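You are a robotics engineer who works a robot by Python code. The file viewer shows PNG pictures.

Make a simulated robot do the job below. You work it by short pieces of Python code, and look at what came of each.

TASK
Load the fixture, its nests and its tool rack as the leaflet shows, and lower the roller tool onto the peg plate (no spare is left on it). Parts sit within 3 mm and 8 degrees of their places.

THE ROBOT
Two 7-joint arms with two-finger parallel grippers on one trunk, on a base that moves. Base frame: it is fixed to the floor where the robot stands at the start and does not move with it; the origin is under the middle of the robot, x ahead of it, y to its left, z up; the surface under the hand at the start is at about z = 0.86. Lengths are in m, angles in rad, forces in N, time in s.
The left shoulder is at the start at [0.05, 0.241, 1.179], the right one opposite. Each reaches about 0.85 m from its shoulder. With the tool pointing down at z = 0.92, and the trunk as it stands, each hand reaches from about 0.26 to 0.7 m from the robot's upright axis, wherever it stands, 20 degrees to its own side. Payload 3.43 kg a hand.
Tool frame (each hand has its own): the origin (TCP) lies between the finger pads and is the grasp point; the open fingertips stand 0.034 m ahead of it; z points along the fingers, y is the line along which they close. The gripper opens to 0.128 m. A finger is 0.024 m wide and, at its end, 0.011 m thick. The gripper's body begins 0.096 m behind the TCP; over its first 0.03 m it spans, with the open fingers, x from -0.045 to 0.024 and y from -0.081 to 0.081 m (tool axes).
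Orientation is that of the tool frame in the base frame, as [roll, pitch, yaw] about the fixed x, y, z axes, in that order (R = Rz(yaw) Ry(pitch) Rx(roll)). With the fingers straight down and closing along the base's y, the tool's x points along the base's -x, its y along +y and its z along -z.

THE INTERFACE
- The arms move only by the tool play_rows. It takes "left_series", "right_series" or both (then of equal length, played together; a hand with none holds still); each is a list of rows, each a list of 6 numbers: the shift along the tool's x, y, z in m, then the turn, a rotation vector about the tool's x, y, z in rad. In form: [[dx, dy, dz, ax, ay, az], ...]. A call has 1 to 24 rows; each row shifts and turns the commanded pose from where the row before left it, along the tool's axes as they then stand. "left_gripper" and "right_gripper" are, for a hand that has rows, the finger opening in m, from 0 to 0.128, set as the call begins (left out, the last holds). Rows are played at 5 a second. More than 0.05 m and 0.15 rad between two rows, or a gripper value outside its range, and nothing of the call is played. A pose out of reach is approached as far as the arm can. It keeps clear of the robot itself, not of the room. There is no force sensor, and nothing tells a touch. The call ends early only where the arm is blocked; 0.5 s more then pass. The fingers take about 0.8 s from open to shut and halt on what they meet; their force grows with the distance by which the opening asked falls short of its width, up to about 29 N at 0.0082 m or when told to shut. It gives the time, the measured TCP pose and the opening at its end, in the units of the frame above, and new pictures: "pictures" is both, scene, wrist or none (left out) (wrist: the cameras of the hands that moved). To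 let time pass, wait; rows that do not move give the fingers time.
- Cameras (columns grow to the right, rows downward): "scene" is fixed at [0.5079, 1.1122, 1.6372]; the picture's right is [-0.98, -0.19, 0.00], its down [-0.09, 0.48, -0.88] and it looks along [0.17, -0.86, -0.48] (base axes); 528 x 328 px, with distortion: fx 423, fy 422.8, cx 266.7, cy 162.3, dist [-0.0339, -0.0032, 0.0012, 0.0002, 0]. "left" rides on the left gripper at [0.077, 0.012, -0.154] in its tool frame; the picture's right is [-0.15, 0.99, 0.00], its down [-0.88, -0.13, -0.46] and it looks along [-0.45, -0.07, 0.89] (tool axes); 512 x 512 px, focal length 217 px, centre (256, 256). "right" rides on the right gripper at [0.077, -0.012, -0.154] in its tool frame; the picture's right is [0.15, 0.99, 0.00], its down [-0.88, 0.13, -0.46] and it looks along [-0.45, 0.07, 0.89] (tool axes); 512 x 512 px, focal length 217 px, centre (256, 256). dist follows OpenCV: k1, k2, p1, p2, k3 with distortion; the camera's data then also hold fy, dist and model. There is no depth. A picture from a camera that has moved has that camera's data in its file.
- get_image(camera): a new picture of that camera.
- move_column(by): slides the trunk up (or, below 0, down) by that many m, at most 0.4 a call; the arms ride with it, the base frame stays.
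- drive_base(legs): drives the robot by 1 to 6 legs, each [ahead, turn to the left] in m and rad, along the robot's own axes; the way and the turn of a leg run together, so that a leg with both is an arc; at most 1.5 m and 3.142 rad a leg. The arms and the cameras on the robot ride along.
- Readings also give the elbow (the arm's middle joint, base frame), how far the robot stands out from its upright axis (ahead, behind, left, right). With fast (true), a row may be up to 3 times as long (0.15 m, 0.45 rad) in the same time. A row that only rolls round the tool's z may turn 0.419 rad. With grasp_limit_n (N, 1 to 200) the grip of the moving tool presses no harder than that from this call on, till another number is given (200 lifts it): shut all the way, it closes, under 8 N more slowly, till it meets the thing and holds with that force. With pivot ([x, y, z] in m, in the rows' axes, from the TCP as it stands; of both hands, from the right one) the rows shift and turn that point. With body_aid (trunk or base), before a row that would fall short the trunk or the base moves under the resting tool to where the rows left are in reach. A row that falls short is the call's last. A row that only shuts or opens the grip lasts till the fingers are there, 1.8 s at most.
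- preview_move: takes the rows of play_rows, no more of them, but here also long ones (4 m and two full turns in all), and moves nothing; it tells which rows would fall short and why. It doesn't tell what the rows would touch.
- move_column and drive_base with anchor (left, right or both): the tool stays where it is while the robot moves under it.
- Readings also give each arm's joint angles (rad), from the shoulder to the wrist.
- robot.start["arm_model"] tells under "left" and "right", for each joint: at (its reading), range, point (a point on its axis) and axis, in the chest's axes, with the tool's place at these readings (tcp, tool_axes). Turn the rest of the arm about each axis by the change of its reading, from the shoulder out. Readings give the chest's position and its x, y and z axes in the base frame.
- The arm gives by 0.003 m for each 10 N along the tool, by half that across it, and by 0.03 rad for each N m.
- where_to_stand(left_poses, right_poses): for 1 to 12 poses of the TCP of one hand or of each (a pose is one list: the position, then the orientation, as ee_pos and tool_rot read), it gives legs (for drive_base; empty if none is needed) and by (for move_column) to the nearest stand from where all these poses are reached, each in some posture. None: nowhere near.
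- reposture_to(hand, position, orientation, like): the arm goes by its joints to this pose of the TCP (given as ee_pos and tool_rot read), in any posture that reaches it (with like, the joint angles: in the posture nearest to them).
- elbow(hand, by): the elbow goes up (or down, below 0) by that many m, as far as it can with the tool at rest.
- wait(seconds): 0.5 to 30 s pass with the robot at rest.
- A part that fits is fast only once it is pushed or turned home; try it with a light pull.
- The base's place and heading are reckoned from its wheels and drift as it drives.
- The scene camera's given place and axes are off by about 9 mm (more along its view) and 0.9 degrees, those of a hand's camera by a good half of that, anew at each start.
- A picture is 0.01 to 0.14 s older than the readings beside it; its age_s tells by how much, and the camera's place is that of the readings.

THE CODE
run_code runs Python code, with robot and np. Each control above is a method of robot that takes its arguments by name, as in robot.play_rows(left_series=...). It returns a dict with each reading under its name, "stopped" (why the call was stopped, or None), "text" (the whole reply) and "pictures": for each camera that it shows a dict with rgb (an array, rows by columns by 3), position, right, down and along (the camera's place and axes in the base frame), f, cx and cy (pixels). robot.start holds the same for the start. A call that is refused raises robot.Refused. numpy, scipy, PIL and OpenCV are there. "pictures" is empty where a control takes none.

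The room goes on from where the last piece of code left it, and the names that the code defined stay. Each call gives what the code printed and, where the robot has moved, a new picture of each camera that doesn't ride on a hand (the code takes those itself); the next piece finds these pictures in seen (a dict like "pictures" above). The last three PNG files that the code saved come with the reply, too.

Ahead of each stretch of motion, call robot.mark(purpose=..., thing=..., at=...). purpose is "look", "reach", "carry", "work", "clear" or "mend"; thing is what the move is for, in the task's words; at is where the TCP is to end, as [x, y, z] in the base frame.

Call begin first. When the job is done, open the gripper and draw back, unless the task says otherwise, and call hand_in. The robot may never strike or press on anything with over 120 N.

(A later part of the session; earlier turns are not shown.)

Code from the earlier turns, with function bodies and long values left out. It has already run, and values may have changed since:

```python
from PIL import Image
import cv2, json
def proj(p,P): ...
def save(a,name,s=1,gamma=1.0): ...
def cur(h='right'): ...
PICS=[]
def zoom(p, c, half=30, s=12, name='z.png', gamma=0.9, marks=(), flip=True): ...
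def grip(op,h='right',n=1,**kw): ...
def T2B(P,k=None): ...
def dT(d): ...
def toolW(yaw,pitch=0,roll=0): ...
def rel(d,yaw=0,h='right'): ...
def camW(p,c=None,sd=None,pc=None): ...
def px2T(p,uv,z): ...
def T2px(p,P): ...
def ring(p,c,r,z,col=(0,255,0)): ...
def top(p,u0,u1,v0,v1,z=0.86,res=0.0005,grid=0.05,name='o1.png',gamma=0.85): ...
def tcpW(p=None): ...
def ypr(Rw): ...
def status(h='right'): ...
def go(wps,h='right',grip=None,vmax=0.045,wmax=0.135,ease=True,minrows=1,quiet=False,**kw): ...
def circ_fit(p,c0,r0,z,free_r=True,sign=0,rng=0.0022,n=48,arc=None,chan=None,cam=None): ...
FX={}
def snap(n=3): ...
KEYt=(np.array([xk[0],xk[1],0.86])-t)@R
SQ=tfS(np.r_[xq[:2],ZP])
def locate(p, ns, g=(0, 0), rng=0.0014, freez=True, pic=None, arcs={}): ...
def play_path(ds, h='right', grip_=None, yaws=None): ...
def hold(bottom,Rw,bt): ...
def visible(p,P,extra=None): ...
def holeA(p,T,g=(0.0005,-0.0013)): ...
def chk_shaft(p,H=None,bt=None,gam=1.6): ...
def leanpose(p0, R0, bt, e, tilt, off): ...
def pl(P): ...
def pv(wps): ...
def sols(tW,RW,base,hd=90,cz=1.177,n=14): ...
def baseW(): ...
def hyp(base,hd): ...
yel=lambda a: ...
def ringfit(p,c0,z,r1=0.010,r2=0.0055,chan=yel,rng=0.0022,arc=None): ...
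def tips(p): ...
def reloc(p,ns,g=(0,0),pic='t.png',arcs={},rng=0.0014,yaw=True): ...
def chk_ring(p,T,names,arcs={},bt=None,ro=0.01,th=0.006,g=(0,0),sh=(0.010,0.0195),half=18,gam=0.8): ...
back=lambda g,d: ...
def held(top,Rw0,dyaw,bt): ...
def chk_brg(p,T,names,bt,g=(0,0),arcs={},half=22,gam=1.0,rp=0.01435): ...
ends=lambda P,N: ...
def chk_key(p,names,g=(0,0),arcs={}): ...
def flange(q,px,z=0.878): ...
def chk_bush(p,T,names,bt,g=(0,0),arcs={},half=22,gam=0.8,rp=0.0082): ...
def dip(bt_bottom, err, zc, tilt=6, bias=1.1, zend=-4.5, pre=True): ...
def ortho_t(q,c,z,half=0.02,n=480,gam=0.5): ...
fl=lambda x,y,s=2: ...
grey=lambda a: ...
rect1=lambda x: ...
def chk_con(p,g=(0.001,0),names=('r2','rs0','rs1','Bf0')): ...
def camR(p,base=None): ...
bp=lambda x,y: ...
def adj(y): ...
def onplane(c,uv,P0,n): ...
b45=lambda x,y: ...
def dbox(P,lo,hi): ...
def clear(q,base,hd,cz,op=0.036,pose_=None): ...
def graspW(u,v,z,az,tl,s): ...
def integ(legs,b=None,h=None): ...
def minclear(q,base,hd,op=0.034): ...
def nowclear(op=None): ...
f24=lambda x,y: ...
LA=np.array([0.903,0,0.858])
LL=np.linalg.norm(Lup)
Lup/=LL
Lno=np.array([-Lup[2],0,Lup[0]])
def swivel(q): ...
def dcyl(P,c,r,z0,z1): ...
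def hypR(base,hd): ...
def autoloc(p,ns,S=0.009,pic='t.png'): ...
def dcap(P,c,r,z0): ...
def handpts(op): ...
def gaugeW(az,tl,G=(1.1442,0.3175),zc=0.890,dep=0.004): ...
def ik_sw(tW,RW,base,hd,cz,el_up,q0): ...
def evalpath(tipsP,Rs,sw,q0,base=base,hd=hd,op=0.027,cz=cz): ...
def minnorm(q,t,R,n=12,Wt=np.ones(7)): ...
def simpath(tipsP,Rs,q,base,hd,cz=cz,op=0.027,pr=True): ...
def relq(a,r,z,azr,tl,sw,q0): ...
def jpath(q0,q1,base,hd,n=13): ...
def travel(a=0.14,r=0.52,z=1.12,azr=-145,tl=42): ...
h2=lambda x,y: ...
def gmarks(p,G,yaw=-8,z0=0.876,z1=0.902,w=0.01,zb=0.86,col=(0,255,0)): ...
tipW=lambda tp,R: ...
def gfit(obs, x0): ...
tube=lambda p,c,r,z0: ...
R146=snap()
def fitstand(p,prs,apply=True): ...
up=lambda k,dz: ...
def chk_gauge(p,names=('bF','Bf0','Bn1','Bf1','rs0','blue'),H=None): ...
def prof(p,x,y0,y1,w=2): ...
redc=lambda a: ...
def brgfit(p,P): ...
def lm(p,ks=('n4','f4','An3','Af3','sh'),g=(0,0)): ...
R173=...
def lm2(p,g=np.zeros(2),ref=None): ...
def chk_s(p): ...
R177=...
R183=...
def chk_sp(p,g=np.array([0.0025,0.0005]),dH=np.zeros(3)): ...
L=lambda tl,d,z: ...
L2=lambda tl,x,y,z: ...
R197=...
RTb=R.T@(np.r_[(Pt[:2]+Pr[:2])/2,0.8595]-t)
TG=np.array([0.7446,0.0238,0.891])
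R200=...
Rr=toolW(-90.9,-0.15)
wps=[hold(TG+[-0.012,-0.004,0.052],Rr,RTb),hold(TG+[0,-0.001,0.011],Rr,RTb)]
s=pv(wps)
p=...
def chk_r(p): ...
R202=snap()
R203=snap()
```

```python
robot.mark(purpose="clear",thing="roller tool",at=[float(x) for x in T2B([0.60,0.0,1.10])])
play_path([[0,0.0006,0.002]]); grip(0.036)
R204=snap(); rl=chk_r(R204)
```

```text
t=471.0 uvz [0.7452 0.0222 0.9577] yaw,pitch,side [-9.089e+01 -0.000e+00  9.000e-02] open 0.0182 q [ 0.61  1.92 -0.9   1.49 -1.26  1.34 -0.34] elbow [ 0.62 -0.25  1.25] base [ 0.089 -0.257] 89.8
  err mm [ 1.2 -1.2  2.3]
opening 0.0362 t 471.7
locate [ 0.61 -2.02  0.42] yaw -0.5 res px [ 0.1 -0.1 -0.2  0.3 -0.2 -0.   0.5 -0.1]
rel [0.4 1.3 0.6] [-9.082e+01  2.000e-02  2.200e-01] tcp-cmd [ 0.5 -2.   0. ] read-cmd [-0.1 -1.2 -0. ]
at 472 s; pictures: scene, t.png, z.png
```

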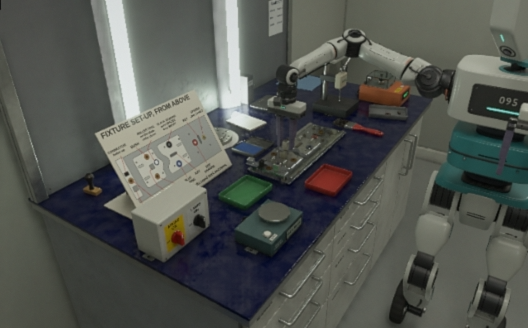

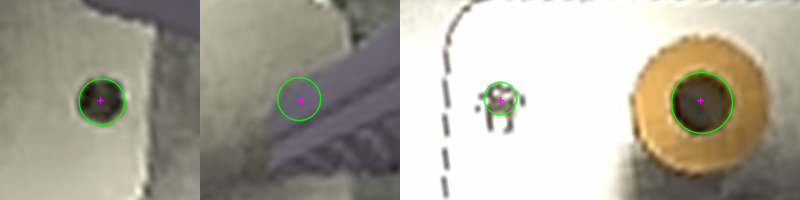

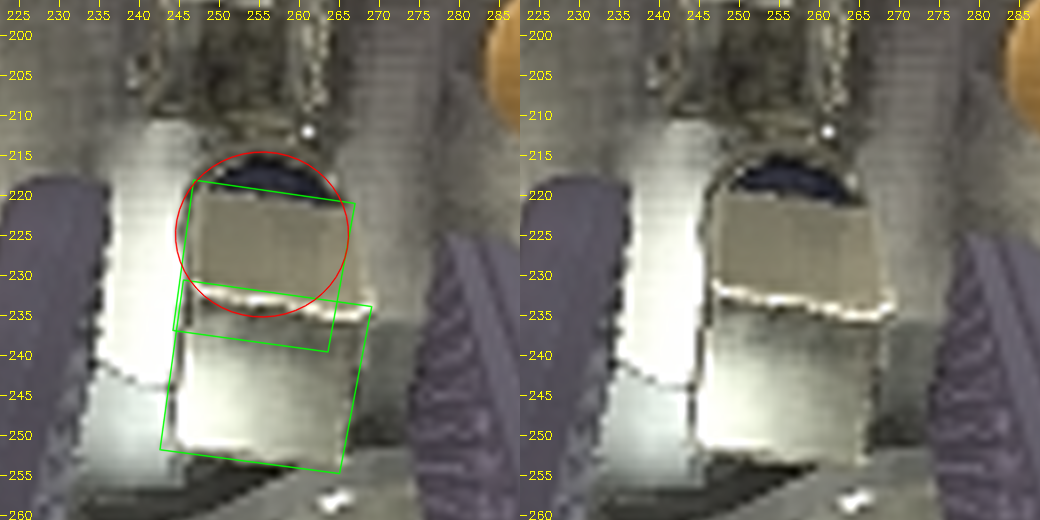

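```python
ok=go([rel([0,0,0.045]),rel([-0.04,0.002,0.10]),rel([-0.16,0.0,0.15])],grip=0.05)
R205=snap(); save(R205['rgb'],'r.png',2,0.9)
p=R205; fitstand(p,[(T2px(p,np.r_[circ_fit(p,FX[k][0],FX[k][1],FX[k][0][2],rng=0.003)[0],FX[k][0][2]]),FX[k][0]) for k in('Bn1','Bn0','Bf0','An2','bF','bR')],apply=False)
top(p,0.64,0.86,-0.32,0.22,z=0.891,res=0.0004,grid=0.05,name='o1.png',gamma=1.0);
```

```text
t=473.5 uvz [0.582  0.0213 1.1071] yaw,pitch,side [-90.78   0.11   0.38] open 0.0505 q [ 0.62  2.08 -0.4   1.93 -1.09  1.67  0.14] elbow [ 0.6  -0.28  1.31] base [ 0.089 -0.257] 89.8
  rows 7 err mm [-2.  -2.1  1.7] deg [-0.27 -0.37  0.12]
shift [-0.1  2.3] deg -0.28 res [[0.0, -0.2], [0.1, 0.5], [-0.4, -1.7], [0.2, -0.2], [0.1, 1.2], [0.0, 0.3]]
at 474 s; pictures: scene, r.png, o1.png
```

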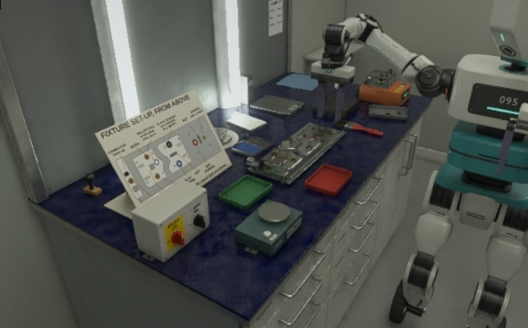

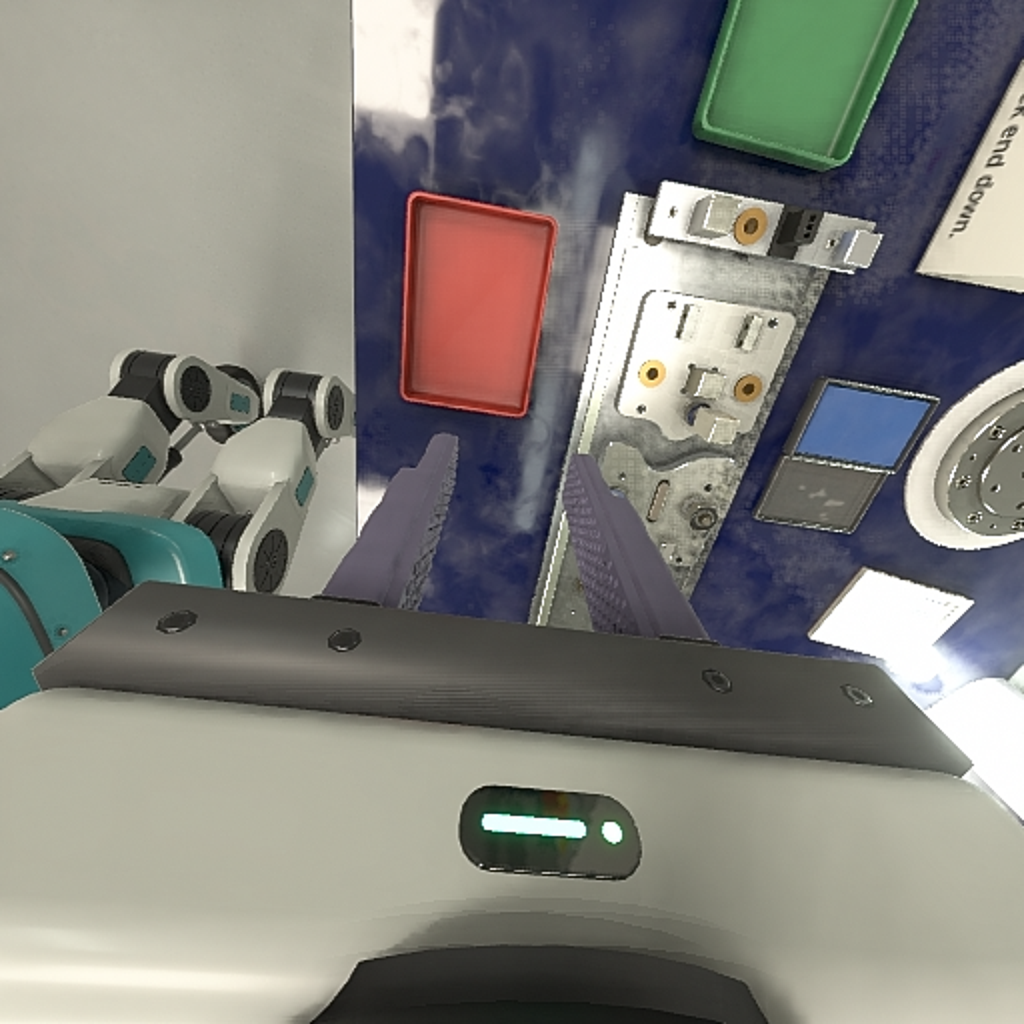

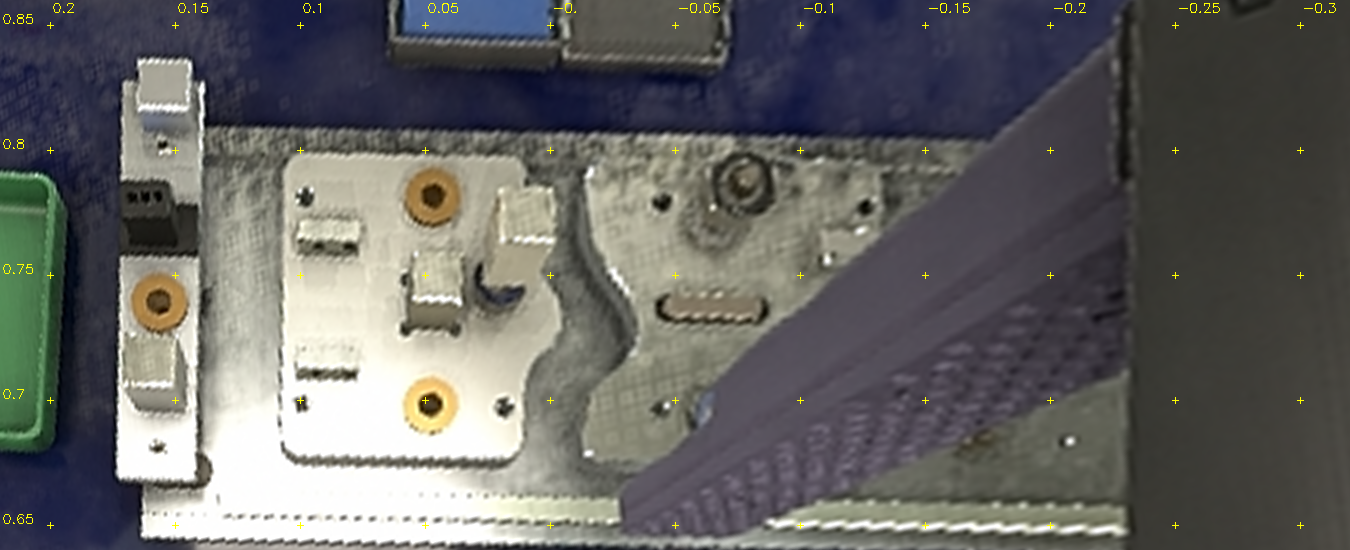

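```python
best=[]
ctr=LA+Lup*LL*0.5+np.array([0,0.365,0])-np.array([0,LA[1],0])
for p,k in PICS:
    if 'stand' not in p: continue
    try: cam=camW(p)
    except Exception: continue
    cs=np.array([LA+Lup*LL*a+np.array([0,v-LA[1],0]) for a in(0.02,0.98) for v in(0.16,0.57)]); d=ctr-cam['position']
    if (((cs-cam['position'])@cam['along'])<0.02).any(): continue
    uv=proj(cam,cs); ins=((uv[:,0]>0)&(uv[:,0]<511)&(uv[:,1]>0)&(uv[:,1]<300)).sum()
    best.append((ins,abs(d@Lno)/np.linalg.norm(d)**3*(1 if cam['position'][0]<0.95 else 0),p.get('id'),p))
best.sort(key=lambda x:(-min(x[0],3)*(x[1]>0),-x[1])); print([(b[0],round(b[1],1),b[2]) for b in best[:6]])
def leafimg(p,res=0.0004):
    vv=np.arange(0.58,0.15,-res); aa=np.arange(LL,0,-res); P=LA[None,None]+Lup[None,None]*aa[:,None,None]+(vv[None,:,None]-LA[1])*np.array([0,1.,0])
    uv=proj(camW(p),P).astype(np.float32); return cv2.remap(np.asarray(p['rgb']),uv[...,0],uv[...,1],cv2.INTER_CUBIC)
Image.fromarray(leafimg(best[0][3])).save('a.png'); Image.fromarray(leafimg(R146)).save('b.png')
Image.fromarray(np.hstack([zoom(R197,(480,190),32,8,None,1.0,flip=False),zoom(R177,(465,125),32,8,None,1.0,flip=False)])).save('z.png')
```

```text
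[(np.int64(3), np.float64(10.4), 2), (np.int64(2), np.float64(7.8), 4), (np.int64(2), np.float64(7.0), 3), (np.int64(2), np.float64(4.0), 147), (np.int64(2), np.float64(3.4), 167), (np.int64(2), np.float64(2.9), 133)]
Traceback (most recent call last):
  File "code329", line 15, in <module>
    Image.fromarray(leafimg(best[0][3])).save('a.png'); Image.fromarray(leafimg(R146)).save('b.png')
    ~~~~~~~~~~~~~~~^^^^^^^^^^^^^^^^^^^^^
TypeError: Cannot handle this data type: (1, 1, 3), <f8
at 474 s; pictures: none, as the robot has not moved
```

```python
u8=lambda a:np.clip(a,0,255).astype(np.uint8)
Image.fromarray(u8(leafimg(best[0][3]))).save('a.png'); Image.fromarray(u8(leafimg(best[1][3]))).save('b.png')
Image.fromarray(np.hstack([zoom(R197,(478,190),32,8,None,1.0,flip=False),zoom(R177,(465,125),32,8,None,1.0,flip=False)])).save('z.png')
```

```text
at 474 s; pictures: a.png, b.png, z.png
```

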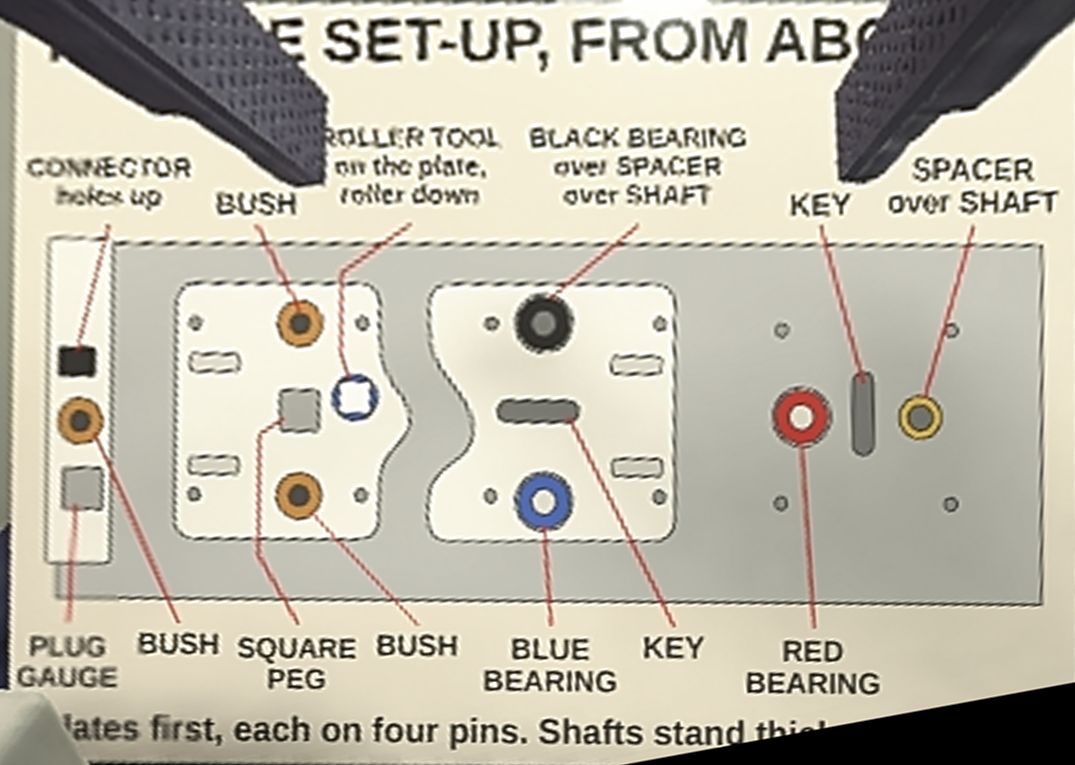

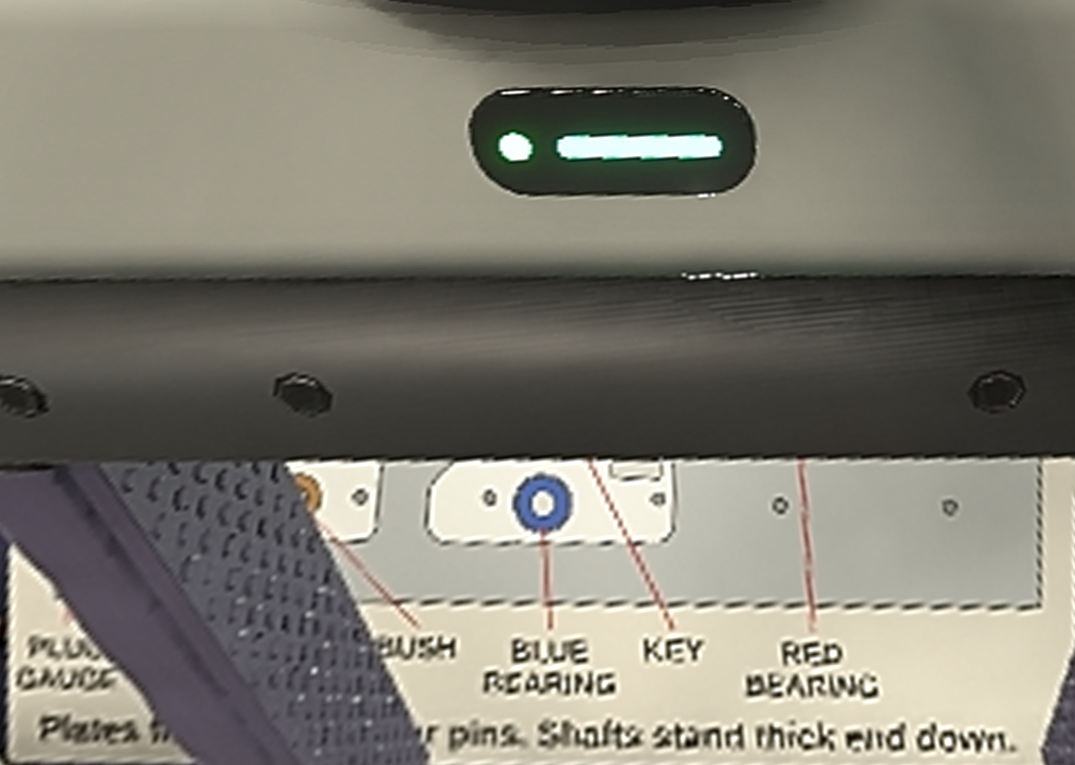

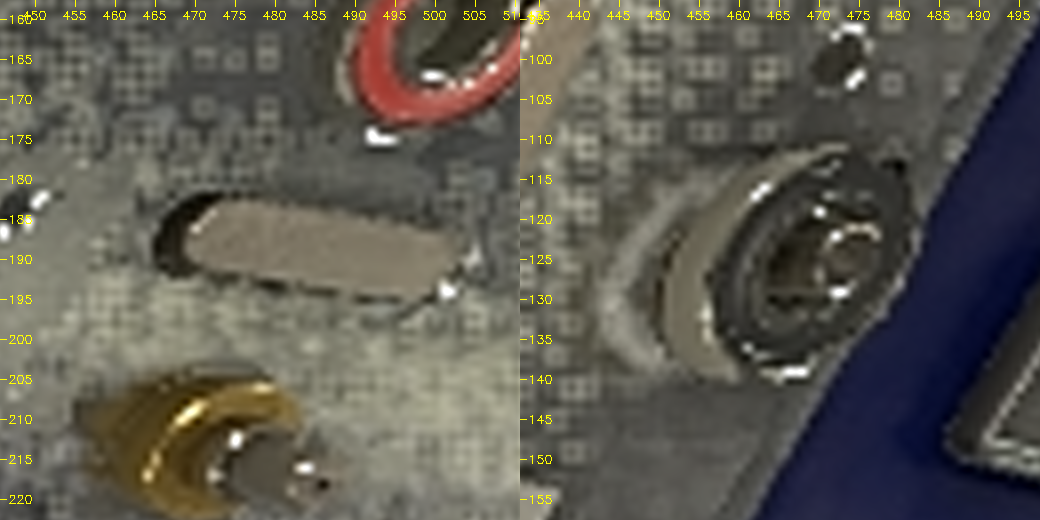

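```python
im=u8(leafimg(best[0][3]))
src=np.array([(781.5,330),(781,503),(951,330),(951,504),(801,417),(920,417),(660,323),(659,497)],float); dst=np.array([FX[k][0][:2] for k in('f4','n4','f5','n5')]+[[0.7335,-0.189],FX['sh'][0][:2],FX['Af3'][0][:2],FX['An3'][0][:2]])*1000
Hm,_=cv2.findHomography(src,dst); f=lambda x:cv2.perspectiveTransform(np.array(x,float)[None],Hm)[0]; print((f(src)-dst).round(1).tolist()); print('leaflet key2',f([(863,372),(863,456),(863,414)]).round(1).tolist())
for p,ks in((R183,['n4','f4','s2','s1']),(R173,['f4','f5','s1'])):
    g=locate(p,ks,g=(0.003,0.002) if p is R183 else (0.001,-0.001),rng=0.002); off=g(np.array([0.734,-0.218,0.873]))-[0.734,-0.218,0.873]; print(off)
    top(p,0.70+off[0],0.77+off[0],-0.26+off[1],-0.17+off[1],z=0.877,res=0.00012,grid=0,name='a.png' if p is R183 else 'b.png',gamma=1.3)
print(KEYt)
```

```text
[[0.2, -0.5], [0.3, -0.6], [0.8, -0.1], [0.1, -0.5], [-0.7, -0.2], [-0.7, 1.4], [-0.2, 0.1], [0.4, 0.5]]
leaflet key2 [[753.5, -218.6], [713.8, -218.2], [733.7, -218.4]]
locate [2.85 1.39 1.25] yaw 0.91 res px [-0.3 -0.  -1.6  0.4  0.9 -0.8  1.4  0. ]
[0.00315268 0.00140015 0.00124664]
locate [ 1.58 -0.99 -1.75] yaw 0.04 res px [-0.3  0.1  0.1  0.2  0.1 -0.8]
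[ 0.00158312 -0.0010153  -0.00175099]
[-4.52519774e-04  1.07438669e-05  3.63424822e-02]
at 474 s; pictures: a.png, b.png
```

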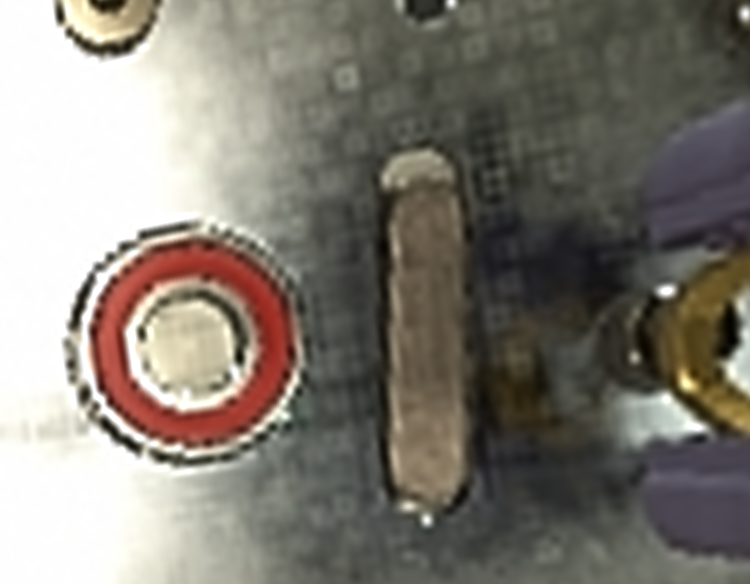

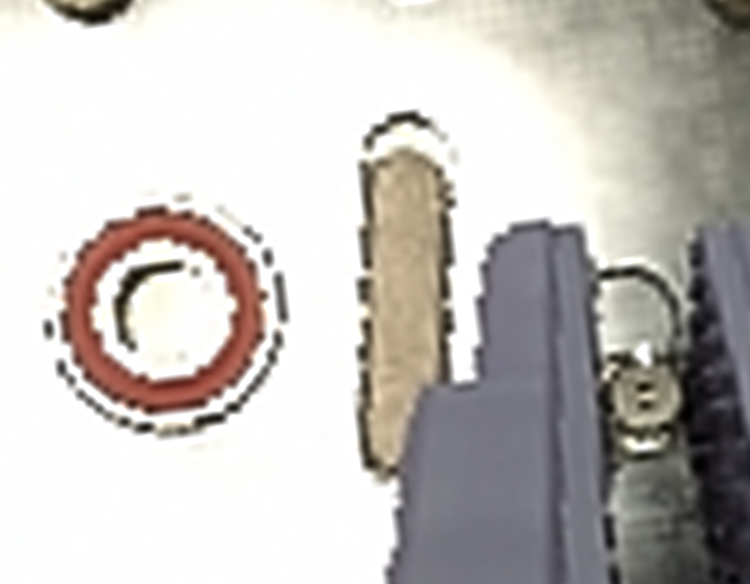

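Request:
hand_in()

```text
Handed in.
```

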